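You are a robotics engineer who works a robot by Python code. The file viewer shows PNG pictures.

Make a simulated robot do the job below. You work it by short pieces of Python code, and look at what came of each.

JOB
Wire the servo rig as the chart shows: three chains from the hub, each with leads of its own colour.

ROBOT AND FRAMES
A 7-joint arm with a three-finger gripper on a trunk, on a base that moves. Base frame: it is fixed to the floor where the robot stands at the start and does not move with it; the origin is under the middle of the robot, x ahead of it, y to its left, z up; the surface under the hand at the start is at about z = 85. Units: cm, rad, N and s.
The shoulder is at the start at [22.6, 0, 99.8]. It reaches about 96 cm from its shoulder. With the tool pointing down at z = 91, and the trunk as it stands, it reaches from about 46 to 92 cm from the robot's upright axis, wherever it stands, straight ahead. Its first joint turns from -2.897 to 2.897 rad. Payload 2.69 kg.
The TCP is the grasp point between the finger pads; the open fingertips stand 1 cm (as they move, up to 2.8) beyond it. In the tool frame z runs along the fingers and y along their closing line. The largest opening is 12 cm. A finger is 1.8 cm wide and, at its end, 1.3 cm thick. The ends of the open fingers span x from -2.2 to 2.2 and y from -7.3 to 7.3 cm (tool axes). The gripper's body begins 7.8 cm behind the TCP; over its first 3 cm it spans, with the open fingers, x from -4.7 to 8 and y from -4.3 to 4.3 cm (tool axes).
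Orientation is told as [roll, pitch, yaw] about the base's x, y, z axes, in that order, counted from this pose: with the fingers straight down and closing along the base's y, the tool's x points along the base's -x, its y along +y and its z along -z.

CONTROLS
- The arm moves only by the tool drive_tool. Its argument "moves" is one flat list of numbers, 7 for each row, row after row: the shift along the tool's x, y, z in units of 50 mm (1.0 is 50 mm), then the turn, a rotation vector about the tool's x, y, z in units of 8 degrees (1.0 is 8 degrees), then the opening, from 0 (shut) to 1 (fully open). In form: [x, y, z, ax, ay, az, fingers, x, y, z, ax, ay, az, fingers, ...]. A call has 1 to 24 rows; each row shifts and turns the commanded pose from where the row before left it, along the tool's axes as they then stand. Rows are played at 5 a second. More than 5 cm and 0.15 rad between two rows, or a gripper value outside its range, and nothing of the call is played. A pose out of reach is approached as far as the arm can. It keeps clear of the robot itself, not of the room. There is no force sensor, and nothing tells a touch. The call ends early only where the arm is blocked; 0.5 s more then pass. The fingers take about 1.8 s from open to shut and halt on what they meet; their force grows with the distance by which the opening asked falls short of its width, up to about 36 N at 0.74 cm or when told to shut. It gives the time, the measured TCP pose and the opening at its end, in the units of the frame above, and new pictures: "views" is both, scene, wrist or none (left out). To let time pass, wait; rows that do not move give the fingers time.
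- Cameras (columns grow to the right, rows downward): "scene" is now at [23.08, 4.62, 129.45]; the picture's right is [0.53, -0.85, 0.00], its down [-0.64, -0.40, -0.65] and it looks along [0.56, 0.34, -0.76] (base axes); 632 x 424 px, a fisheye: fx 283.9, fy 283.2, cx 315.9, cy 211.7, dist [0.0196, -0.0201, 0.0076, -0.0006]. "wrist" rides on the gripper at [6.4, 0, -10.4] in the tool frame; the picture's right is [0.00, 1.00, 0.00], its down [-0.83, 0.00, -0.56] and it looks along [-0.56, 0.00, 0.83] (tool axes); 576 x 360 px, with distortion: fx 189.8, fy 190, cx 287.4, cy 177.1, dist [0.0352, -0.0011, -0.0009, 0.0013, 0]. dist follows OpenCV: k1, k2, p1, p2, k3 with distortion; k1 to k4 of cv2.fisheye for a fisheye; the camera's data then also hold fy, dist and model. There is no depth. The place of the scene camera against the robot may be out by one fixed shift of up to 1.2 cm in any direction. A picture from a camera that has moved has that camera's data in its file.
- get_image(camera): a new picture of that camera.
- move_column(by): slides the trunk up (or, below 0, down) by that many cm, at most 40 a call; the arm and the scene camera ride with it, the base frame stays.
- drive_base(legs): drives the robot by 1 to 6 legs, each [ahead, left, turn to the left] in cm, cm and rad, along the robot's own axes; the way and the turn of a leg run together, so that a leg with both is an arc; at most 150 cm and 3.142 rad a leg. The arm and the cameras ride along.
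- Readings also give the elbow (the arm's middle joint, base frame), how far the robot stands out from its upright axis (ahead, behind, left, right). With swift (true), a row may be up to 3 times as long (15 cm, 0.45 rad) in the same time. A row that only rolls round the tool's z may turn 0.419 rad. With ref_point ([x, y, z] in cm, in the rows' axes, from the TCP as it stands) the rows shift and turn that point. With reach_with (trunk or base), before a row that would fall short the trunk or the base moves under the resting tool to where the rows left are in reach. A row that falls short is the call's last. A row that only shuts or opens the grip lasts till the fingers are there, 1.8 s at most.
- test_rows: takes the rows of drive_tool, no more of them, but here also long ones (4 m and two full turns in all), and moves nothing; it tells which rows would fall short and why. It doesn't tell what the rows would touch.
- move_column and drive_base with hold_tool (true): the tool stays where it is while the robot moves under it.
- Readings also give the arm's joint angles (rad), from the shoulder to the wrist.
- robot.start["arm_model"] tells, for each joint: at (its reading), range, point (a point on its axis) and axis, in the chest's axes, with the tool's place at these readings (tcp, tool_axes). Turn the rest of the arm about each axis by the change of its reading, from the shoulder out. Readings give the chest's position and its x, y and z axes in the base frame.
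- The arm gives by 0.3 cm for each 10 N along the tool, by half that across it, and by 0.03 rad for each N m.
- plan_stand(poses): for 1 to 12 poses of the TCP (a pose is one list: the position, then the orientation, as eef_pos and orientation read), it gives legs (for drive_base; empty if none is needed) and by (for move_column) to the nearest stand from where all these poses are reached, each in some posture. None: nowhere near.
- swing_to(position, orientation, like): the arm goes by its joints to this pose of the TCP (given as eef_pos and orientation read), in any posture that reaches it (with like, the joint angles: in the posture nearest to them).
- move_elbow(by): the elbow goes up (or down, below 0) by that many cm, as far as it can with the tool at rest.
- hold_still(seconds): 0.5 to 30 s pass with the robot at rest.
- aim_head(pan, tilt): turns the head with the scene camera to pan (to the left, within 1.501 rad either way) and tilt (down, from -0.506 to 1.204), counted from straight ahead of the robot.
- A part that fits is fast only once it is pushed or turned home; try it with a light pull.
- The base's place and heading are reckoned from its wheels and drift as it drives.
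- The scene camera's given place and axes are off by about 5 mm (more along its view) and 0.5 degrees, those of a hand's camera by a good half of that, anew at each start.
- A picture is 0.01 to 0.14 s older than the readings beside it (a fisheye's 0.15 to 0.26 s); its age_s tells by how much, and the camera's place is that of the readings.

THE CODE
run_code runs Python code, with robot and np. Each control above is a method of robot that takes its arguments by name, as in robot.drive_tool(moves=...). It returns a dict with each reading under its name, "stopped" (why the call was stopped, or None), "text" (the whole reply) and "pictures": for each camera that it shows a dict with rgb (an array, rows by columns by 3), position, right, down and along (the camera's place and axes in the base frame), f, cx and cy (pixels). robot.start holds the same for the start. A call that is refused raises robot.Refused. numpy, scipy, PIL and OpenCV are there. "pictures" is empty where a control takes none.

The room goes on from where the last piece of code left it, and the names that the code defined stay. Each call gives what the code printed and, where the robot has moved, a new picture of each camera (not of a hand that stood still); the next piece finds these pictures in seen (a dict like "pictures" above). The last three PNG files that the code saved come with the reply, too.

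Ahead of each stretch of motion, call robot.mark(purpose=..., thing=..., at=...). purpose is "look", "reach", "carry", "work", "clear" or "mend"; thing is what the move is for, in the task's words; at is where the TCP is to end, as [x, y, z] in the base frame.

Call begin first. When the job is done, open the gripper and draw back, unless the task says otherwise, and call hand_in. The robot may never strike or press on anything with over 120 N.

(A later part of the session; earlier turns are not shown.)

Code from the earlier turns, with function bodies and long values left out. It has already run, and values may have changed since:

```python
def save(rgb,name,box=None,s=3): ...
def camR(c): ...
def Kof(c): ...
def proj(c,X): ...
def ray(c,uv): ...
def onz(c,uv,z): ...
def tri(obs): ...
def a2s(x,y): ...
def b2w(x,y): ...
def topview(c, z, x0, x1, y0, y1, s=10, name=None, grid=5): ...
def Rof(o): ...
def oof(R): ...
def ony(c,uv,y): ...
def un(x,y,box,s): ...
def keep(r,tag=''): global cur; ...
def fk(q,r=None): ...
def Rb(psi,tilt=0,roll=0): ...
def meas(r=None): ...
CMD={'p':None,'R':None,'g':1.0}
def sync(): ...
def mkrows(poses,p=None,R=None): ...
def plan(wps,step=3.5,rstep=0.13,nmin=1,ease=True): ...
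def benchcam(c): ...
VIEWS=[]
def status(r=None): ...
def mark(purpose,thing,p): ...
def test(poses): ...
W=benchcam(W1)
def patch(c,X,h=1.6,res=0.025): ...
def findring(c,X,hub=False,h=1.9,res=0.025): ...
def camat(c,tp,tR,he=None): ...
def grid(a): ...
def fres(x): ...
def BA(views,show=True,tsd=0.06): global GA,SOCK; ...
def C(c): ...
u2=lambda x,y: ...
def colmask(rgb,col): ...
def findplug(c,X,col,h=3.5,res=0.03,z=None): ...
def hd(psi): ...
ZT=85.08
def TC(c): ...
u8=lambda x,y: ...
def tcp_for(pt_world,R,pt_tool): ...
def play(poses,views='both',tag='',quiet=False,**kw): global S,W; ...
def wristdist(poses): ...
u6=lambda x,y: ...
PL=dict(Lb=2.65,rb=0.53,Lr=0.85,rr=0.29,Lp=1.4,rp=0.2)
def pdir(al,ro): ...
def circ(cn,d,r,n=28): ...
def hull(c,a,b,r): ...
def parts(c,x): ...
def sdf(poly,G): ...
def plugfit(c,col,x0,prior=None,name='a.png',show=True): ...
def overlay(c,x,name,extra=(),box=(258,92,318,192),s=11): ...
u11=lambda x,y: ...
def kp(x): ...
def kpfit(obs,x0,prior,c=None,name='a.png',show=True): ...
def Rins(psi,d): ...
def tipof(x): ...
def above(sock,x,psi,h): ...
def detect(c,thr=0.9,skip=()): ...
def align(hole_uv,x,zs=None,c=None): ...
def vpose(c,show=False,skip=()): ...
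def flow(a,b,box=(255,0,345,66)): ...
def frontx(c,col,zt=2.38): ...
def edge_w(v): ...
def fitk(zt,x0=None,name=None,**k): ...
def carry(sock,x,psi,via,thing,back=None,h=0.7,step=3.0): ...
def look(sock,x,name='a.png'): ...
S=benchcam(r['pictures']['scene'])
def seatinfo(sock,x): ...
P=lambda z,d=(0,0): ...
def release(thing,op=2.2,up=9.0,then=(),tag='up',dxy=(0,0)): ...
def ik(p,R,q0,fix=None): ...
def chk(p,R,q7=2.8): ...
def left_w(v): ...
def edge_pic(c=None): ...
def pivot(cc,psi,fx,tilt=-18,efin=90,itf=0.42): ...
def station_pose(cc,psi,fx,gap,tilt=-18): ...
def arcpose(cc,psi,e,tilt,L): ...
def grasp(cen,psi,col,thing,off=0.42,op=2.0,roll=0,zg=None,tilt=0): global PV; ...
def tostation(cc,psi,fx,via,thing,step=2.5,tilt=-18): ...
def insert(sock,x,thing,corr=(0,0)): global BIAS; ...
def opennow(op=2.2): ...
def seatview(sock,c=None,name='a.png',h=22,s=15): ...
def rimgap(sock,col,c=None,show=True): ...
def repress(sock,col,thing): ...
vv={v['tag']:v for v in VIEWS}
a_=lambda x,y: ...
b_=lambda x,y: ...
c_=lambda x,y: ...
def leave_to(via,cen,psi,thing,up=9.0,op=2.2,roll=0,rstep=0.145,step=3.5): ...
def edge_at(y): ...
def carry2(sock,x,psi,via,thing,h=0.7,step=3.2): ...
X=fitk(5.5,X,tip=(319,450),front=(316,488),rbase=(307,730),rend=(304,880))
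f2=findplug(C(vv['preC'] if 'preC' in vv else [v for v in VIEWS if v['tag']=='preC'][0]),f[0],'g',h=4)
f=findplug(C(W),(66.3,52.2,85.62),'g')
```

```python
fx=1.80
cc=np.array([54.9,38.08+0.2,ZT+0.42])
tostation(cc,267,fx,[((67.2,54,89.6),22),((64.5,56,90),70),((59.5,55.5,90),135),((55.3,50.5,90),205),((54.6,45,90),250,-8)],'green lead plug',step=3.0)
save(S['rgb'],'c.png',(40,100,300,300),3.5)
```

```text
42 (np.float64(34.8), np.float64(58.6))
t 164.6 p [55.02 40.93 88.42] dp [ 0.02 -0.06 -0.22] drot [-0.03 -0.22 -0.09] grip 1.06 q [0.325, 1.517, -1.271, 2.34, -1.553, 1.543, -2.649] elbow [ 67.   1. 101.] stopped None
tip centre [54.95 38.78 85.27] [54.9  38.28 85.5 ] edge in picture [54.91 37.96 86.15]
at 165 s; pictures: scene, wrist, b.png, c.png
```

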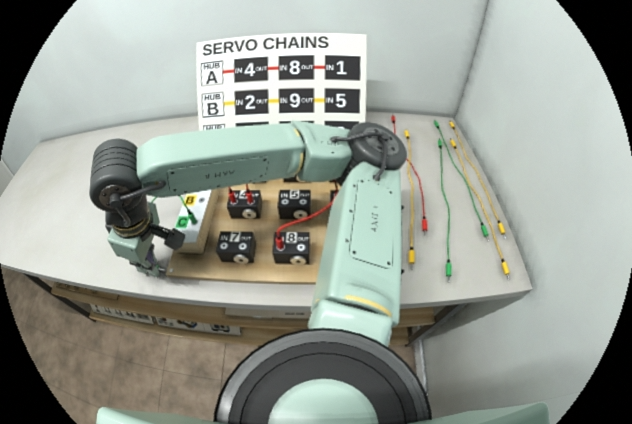

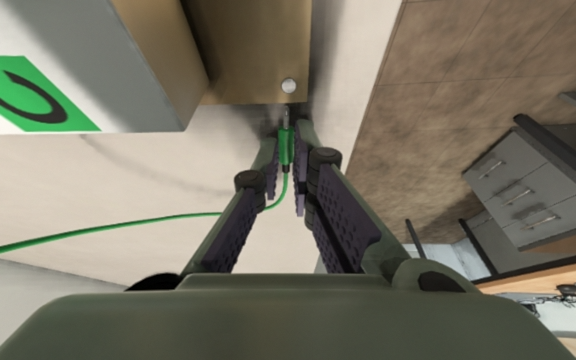

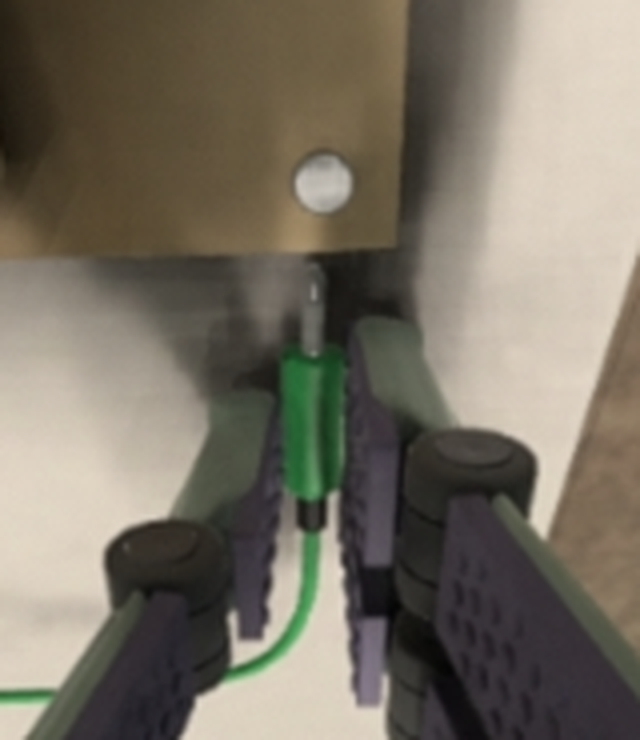

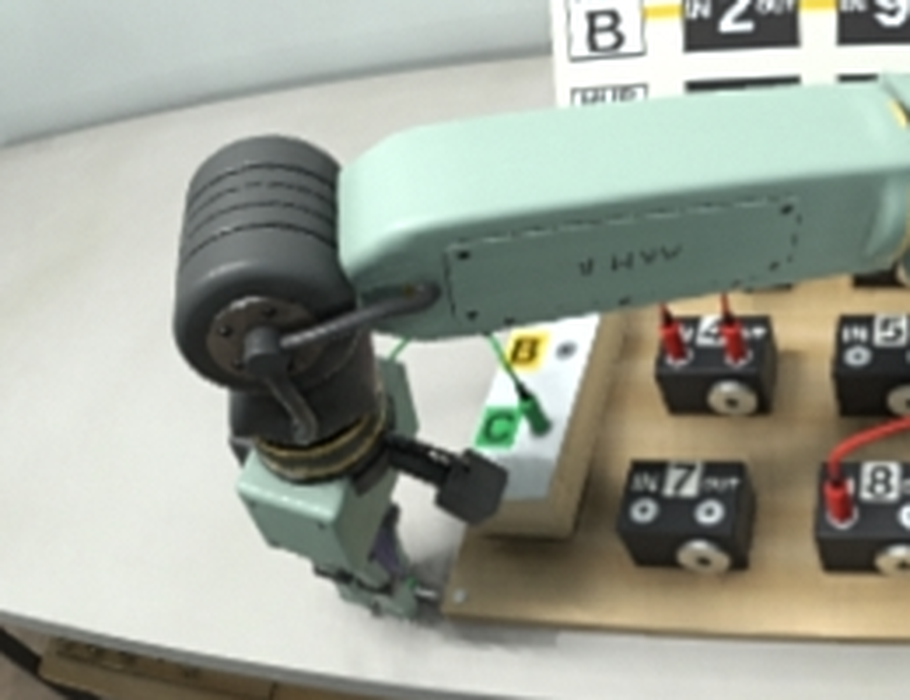

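```python
r=robot.move_elbow(by=15); keep(r,'elbow'); status()
e=edge_at(250); print(e)
cc=np.array([54.9,e[1]+0.2,ZT+0.42])
zt=pivot(cc,267,fx)
overlay(W,X,'a.png')
```

```text
t 166.0 p [55.01 40.96 88.45] dp [ 0.01 -0.03 -0.19] drot [ 0.01 -0.11  0.02] grip 1.06 q [0.419, 1.972, -1.449, 2.337, -1.332, 1.091, -2.707] elbow [ 63.  -1. 116.] stopped None
[54.89576604 37.89466663 86.15      ]
t 168.5 p [54.82 38.3  90.61] dp [-0.08  0.21  0.06] drot [ 0.06 -0.23 -0.04] grip 1.06 q [0.258, 1.852, -1.346, 2.194, -1.215, 1.581, -2.688] elbow [ 66.   4. 113.] stopped None
tip z in tool 5.5 tip x 0.2
at 168 s; pictures: scene, wrist, a.png
```

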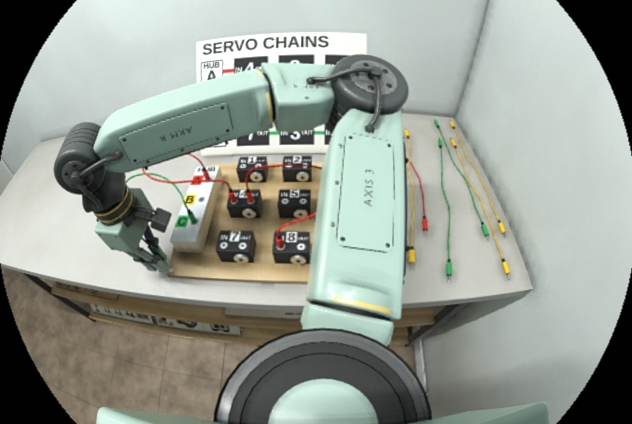

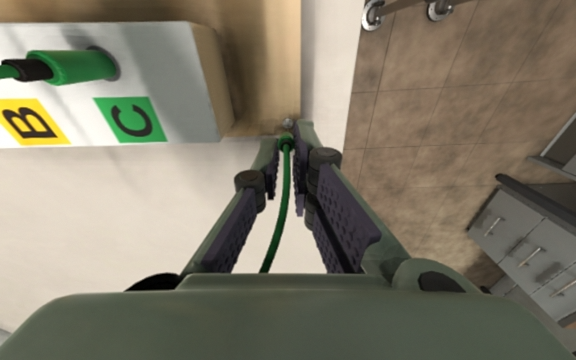

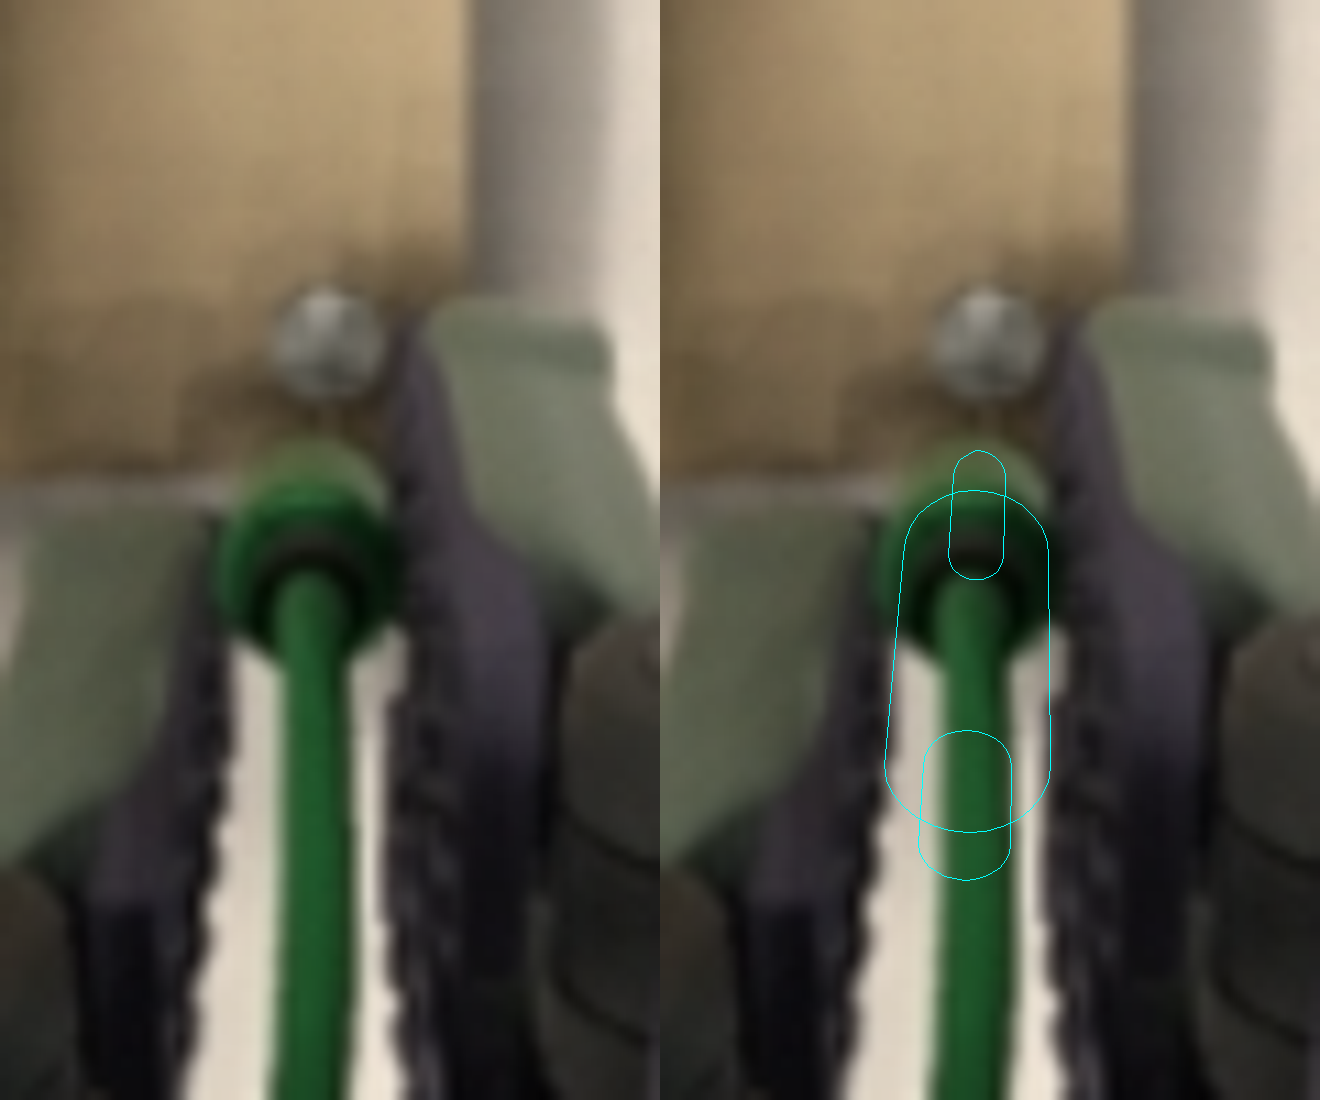

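```python
_kp=kp
def kp(x):
    P=_kp(x); F=np.array(x[:3]);d=pdir(x[3],x[4]);n=pdir(x[3]+90,0); e=np.cross(d,n)
    P['rcen']=F-d*(PL['Lb']+PL['Lr']); P['rearback']=F-d*PL['Lb']-n*PL['rb']; P['rearL']=F-d*PL['Lb']-e*PL['rb']; P['rearR']=F-d*PL['Lb']+e*PL['rb']; P['rtop']=P['rcen']+n*PL['rr']
    return P
X2=fitk(5.45,[0.3,0,4.1,-18,1],name='a.png',front=(316,441),rearrim=(308,484),rbase=(309,523),rear=(308,573),rcen=(309,600),rtop=(309,550))
p,R=meas(); print('tip world',p+R@tipof(X2),'front',p+R@X2[:3], onz(C(W),u11(150,476),86.15))
save(S['rgb'],'b.png',(120,220,200,290),12)
```

```text
front [ 0.25 -0.03  4.09] alpha,rho [-14.6   0.5] sd [0.04 0.03 0.08 0.52 0.53] tip [-0.11 -0.02  5.45] rear [ 0.9  -0.05  1.58] res [-0.3 -0.5  0.5  0.2  0.2  1.1  0.4  0.3 -0.4 -0.6 -0.3 -0.6 -0. ]
tip world [54.84922744 38.42788717 85.16304533] front [54.84081745 38.06966628 86.51641412] [[56.03851932 37.86868086 86.15      ]]
at 168 s; pictures: a.png, b.png
```

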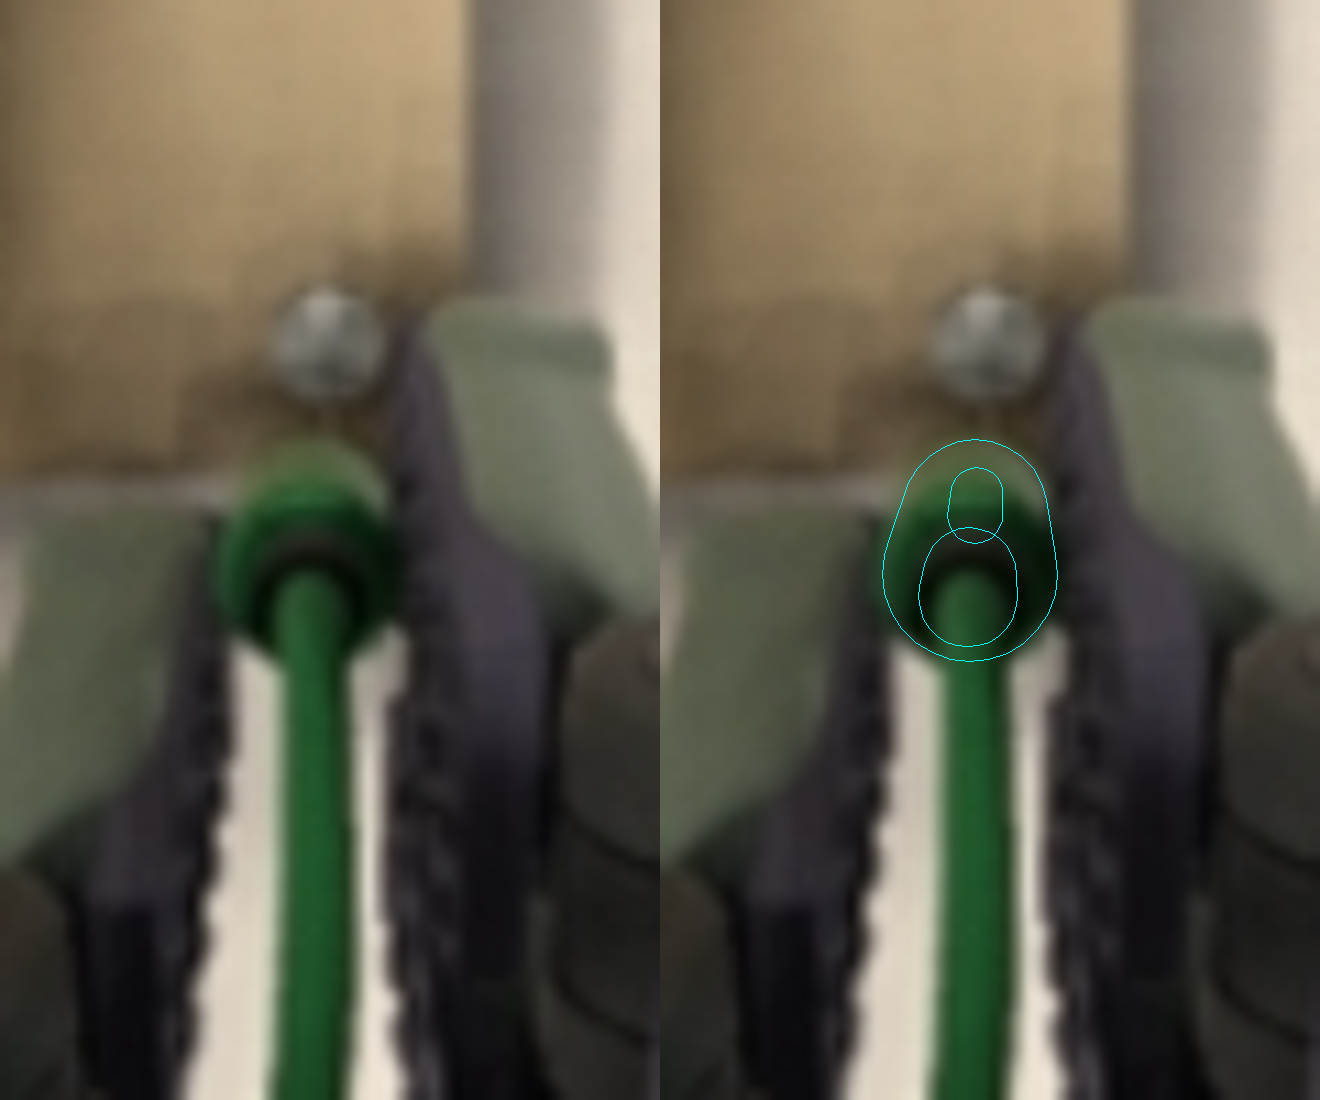

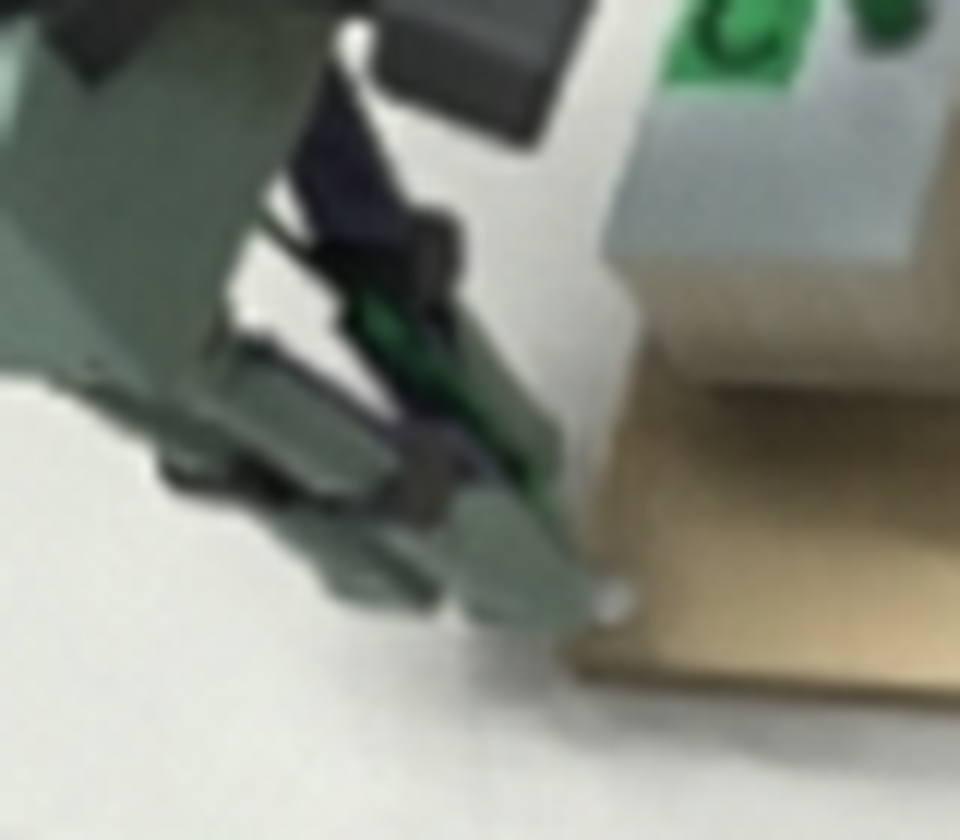

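```python
X=X2.copy()
chk(*above('7in',X,252,1),q7=-2.8)
carry('7in',X,252,[((55,38,97.3),262),((57,30,98.5),None)],'green lead plug to IN of servo 7',step=2.5)
save(S['rgb'],'b.png',(100,120,340,290),4)
```

```text
[58.5 26.8 96.4] [([1.9, 2.14, 1.89, -2.63], np.float64(0.0)), ([2.05, 2.14, 1.76, -2.72], np.float64(0.0)), ([2.15, 2.14, 1.68, -2.79], np.float64(0.0))]
(np.float64(39.4), np.float64(42.6)) 11
t 171.0 p [58.36 26.8  96.04] dp [-0.1   0.05 -0.05] drot [0.19 0.19 0.03] grip 1.06 q [0.489, 1.93, -1.258, 2.15, -0.988, 1.852, -2.648] elbow [ 63.  -3. 116.] stopped None
pre7in 4 [ 0.015 -0.145 -0.027] [-0.0019  0.0028 -0.0003] cost 3.9
predicted hole at [312. 500.]
at 171 s; pictures: scene, wrist, a.png, b.png
```

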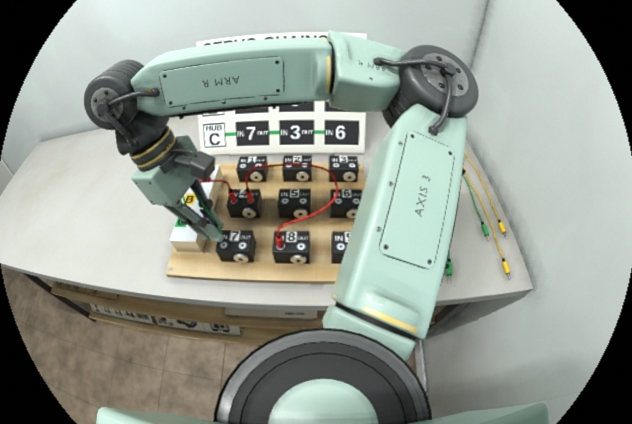

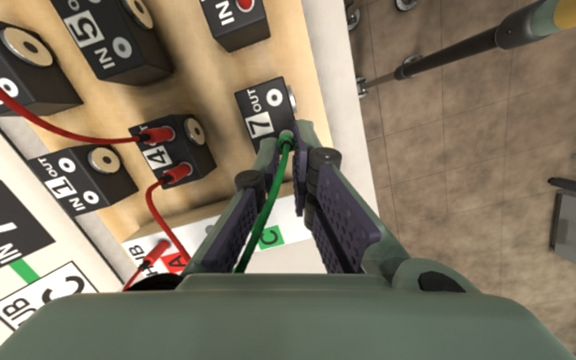

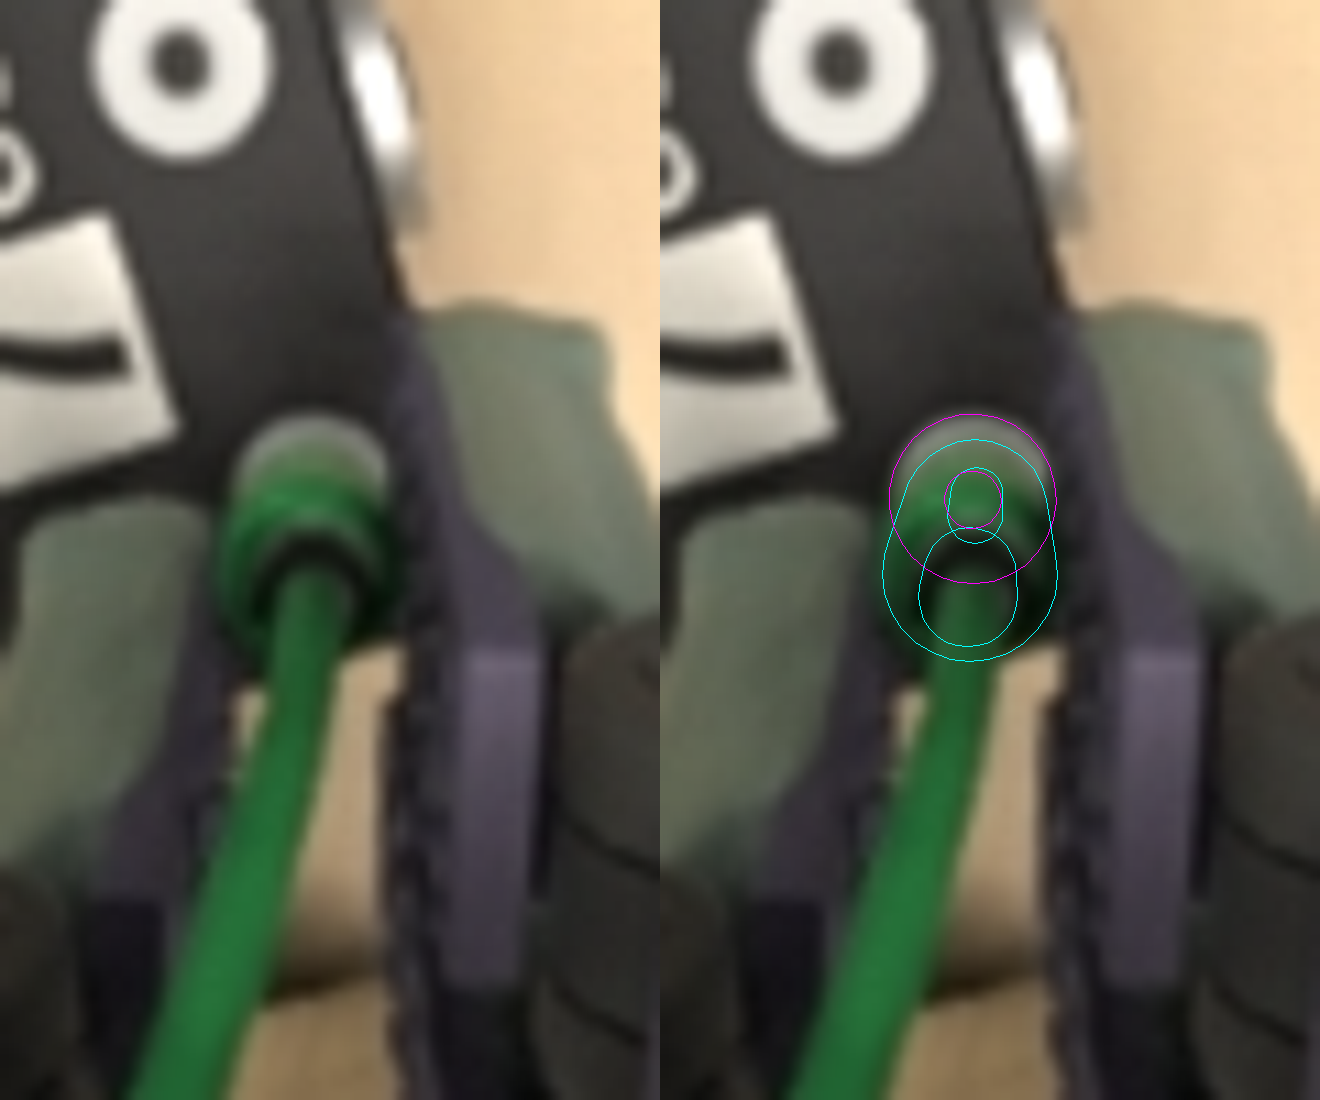

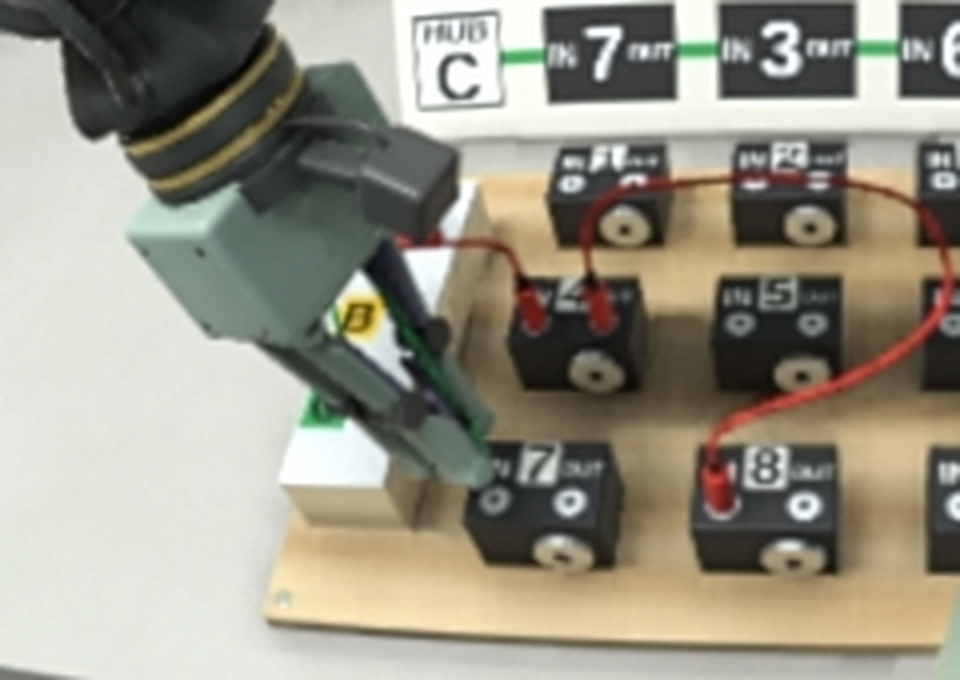

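```python
insert('7in',X,'green lead plug into IN of servo 7')
```

```text
move [ 0.09  0.13 -0.63] lean [-0.  -0.3]
tip rel [ 0.07 -0.01 -0.68] lag 0.01
t 173.1 p [58.42 26.94 93.57] dp [-0.12  0.05  0.32] drot [0.02 0.42 0.02] grip 1.06 q [0.478, 1.897, -1.311, 2.171, -1.037, 1.824, -2.637] elbow [ 63.  -3. 114.] stopped None
t 173.7 p [58.45 26.92 93.28] dp [-0.09  0.04  0.35] drot [-0.12  0.25  0.14] grip 1.06 q [0.48, 1.892, -1.316, 2.178, -1.045, 1.817, -2.635] elbow [ 63.  -4. 114.] stopped None
tip rel [-0.01  0.06 -2.16] G [57 84 75 70 77 82 92 94 96 82 53 27 22 30]
press N 13
in2 4 [ 0.028 -0.082 -0.063] [-0.001   0.0029 -0.0003] cost 3.6
predicted hole at [310. 520.]
rise at pull 0.022 0.0
at 174 s; pictures: scene, wrist, a.png
```

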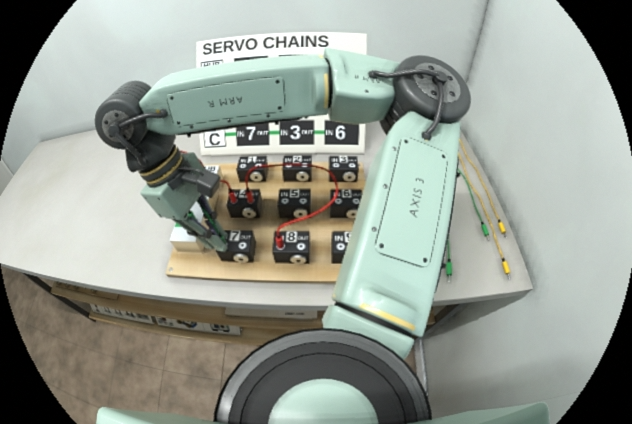

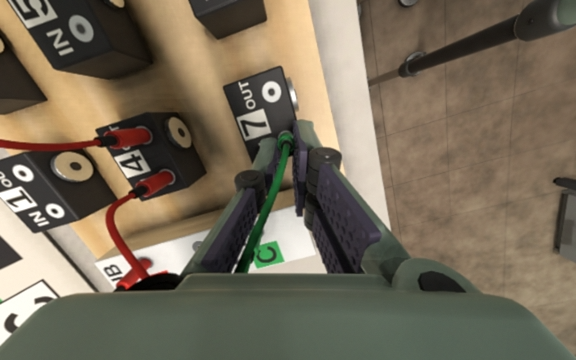

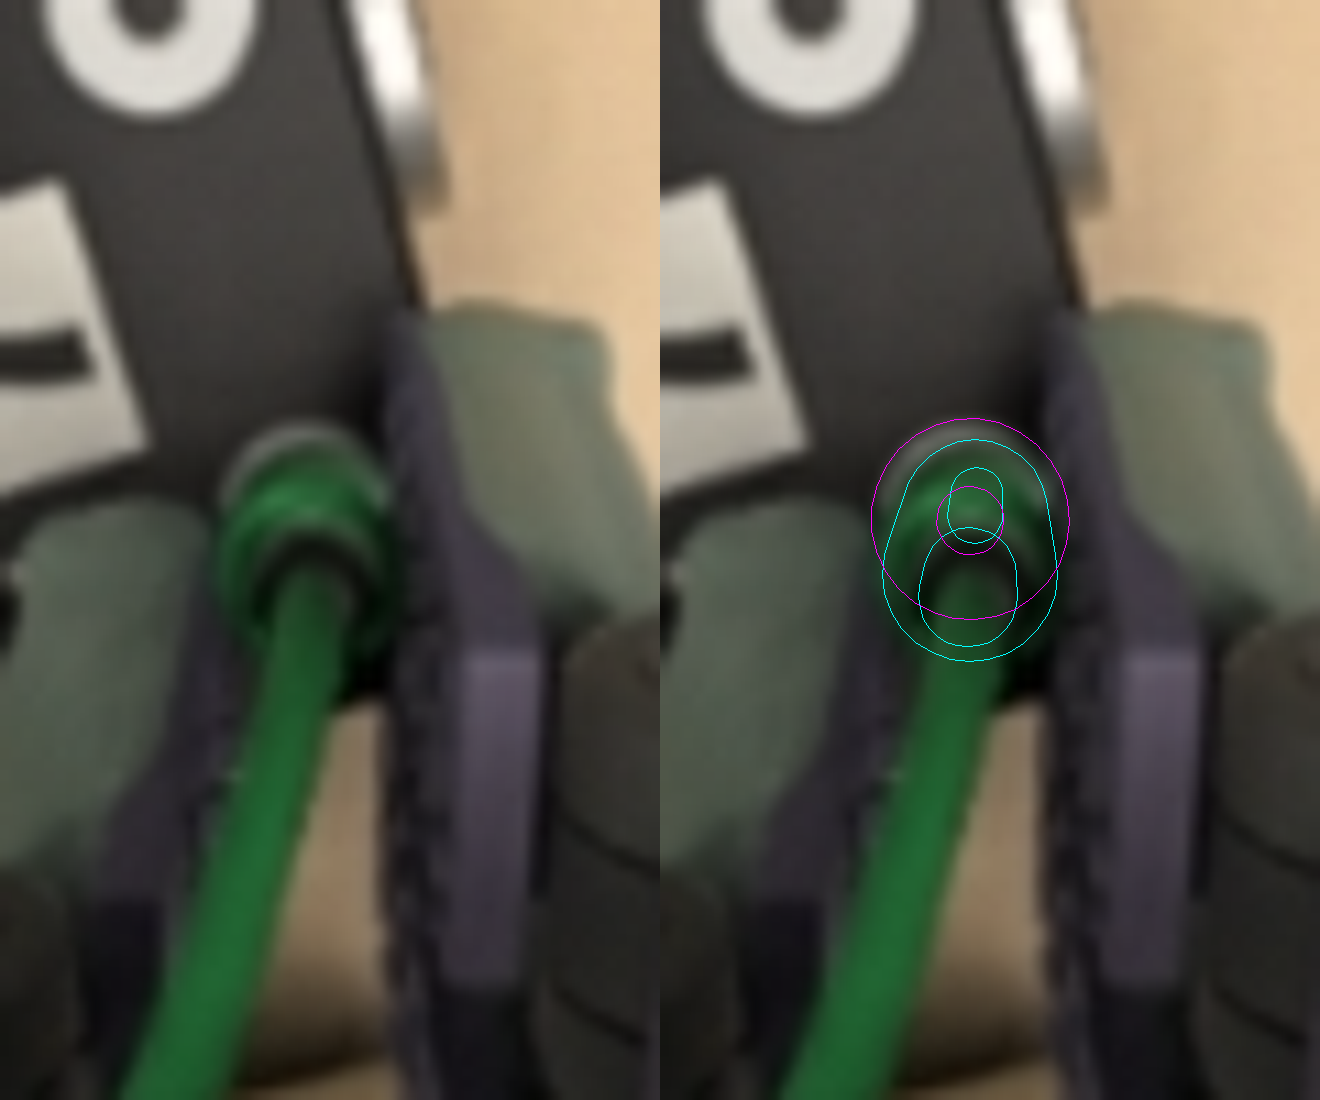

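```python
opennow(1.7)
p=CMD['p']+[0,0,1.0]+CMD['R'][:,0]*np.array([1,1,0])*0.25
play([(p,CMD['R'],CMD['g'])],tag='open',views='wrist'); seatview('7in',name='b.png')
repress('7in','g','green lead plug into IN of servo 7'); seatview('7in')
```

```text
t 175.4 p [58.57 26.6  94.36] dp [ 0.1  -0.06  0.03] drot [0.22 0.36 0.13] grip 1.67 q [0.489, 1.904, -1.288, 2.171, -1.025, 1.838, -2.641] elbow [ 63.  -4. 115.] stopped None
t 176.9 p [58.48 26.71 94.37] dp [0.01 0.06 0.84] drot [0.12 0.65 0.08] grip 1.08 q [0.48, 1.902, -1.297, 2.168, -1.028, 1.84, -2.637] elbow [ 63.  -3. 115.] stopped None
sank 0.04 -0.03
7in rg2 rim height 0.18 lo,hi 4 20
at 177 s; pictures: scene, wrist, b.png, a.png
```

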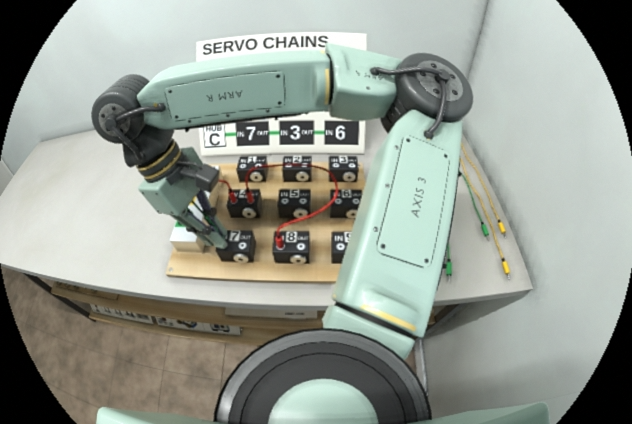

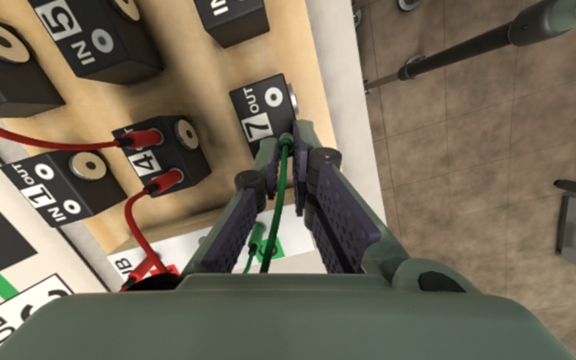

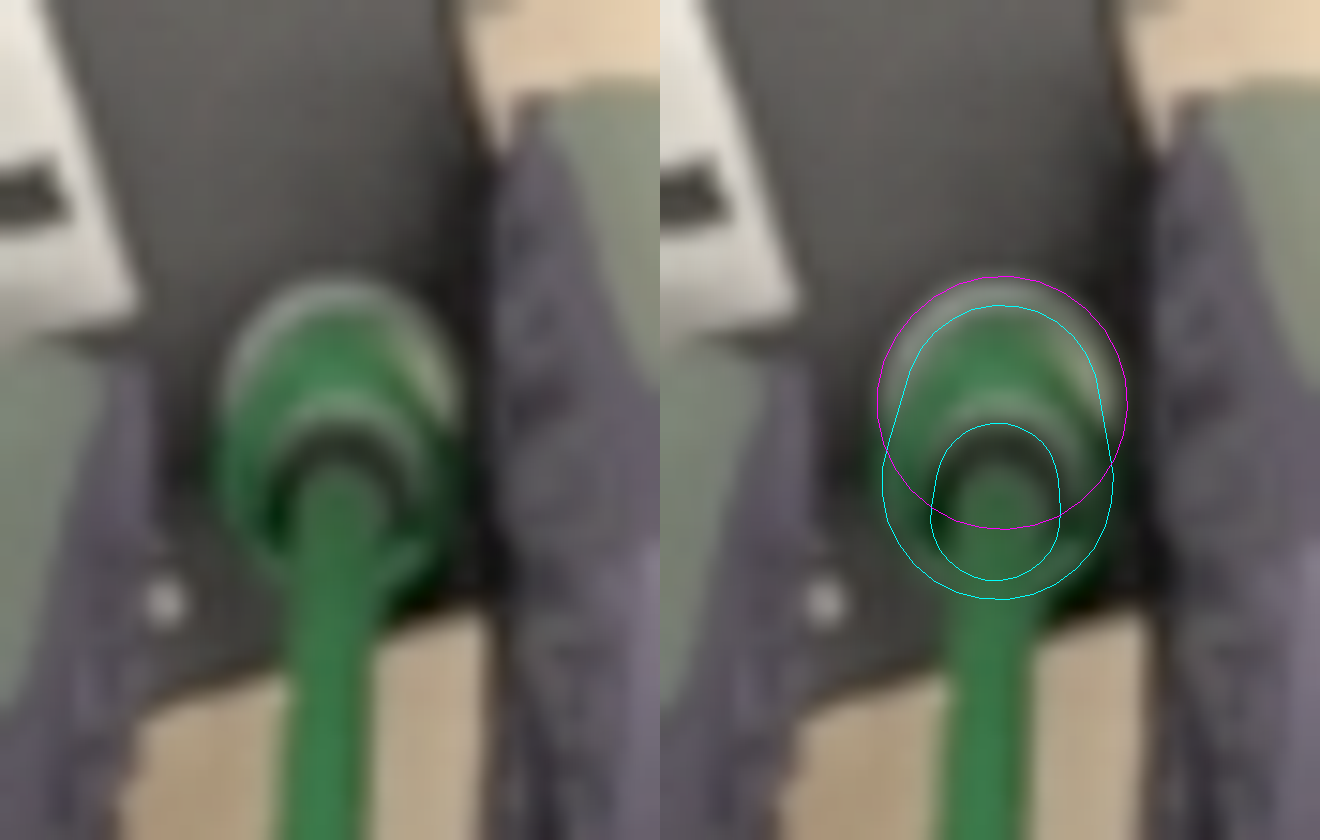

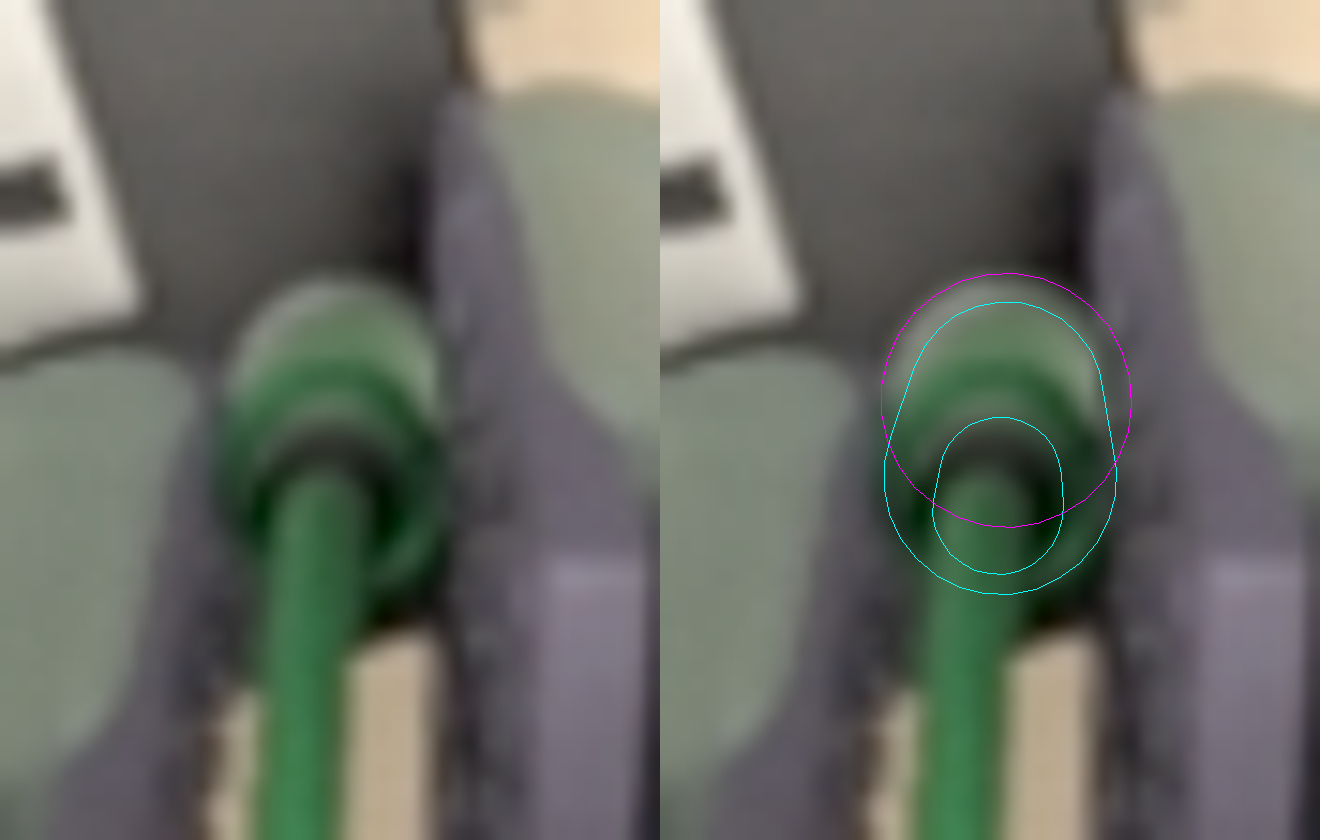

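```python
opennow(2.2)
sync(); p=CMD['p'].copy(); psi=166.5; gq=np.array([58.45,-8.4,0])-0.42*hd(psi); mark('reach','yellow lead plug',gq+[0,0,88])
pp=plan([(p+[0,0.3,4.5],None,None),(p+[-1,-0.5,9.5],Rb(245,8),None),((56.5,14,104.5),Rb(215),None)],rstep=0.145)
play(pp,tag='mid2'); save(W['rgb'],'b.png',None,2.2)
pp=plan([((57,0,102.5),Rb(182),None),(gq+[0,0.5,96],Rb(psi+2),None),(gq+[0,0,92],Rb(psi),None)],rstep=0.145); print(wristdist(pp))
play(pp,tag='pre'); f=findplug(C(W),(58.4,-8.4,85.62),'y'); print(f)
save(S['rgb'],'a.png',(110,120,400,300),4)
```

```text
t 179.9 p [ 56.31  14.13 104.57] dp [-0.19  0.13  0.07] drot [-0.23 -0.52 -0.01] grip 2.16 q [1.082, 1.878, -0.805, 2.286, -0.81, 1.868, -2.3] elbow [ 50. -19. 115.] stopped None
(np.float64(35.3), np.float64(37.1))
t 182.5 p [58.88 -8.44 91.88] dp [ 0.02  0.06 -0.12] drot [-0.06  0.11  0.02] grip 2.16 q [1.792, 1.789, -1.232, 2.321, -1.178, 1.66, -2.321] elbow [ 27. -25. 111.] stopped None
(array([58.51119687, -8.29435226, 85.62      ]), np.float64(169.3238821104167), np.float64(2.6022336655723977), np.float64(0.9961869461474842))
at 182 s; pictures: scene, wrist, b.png, a.png
```

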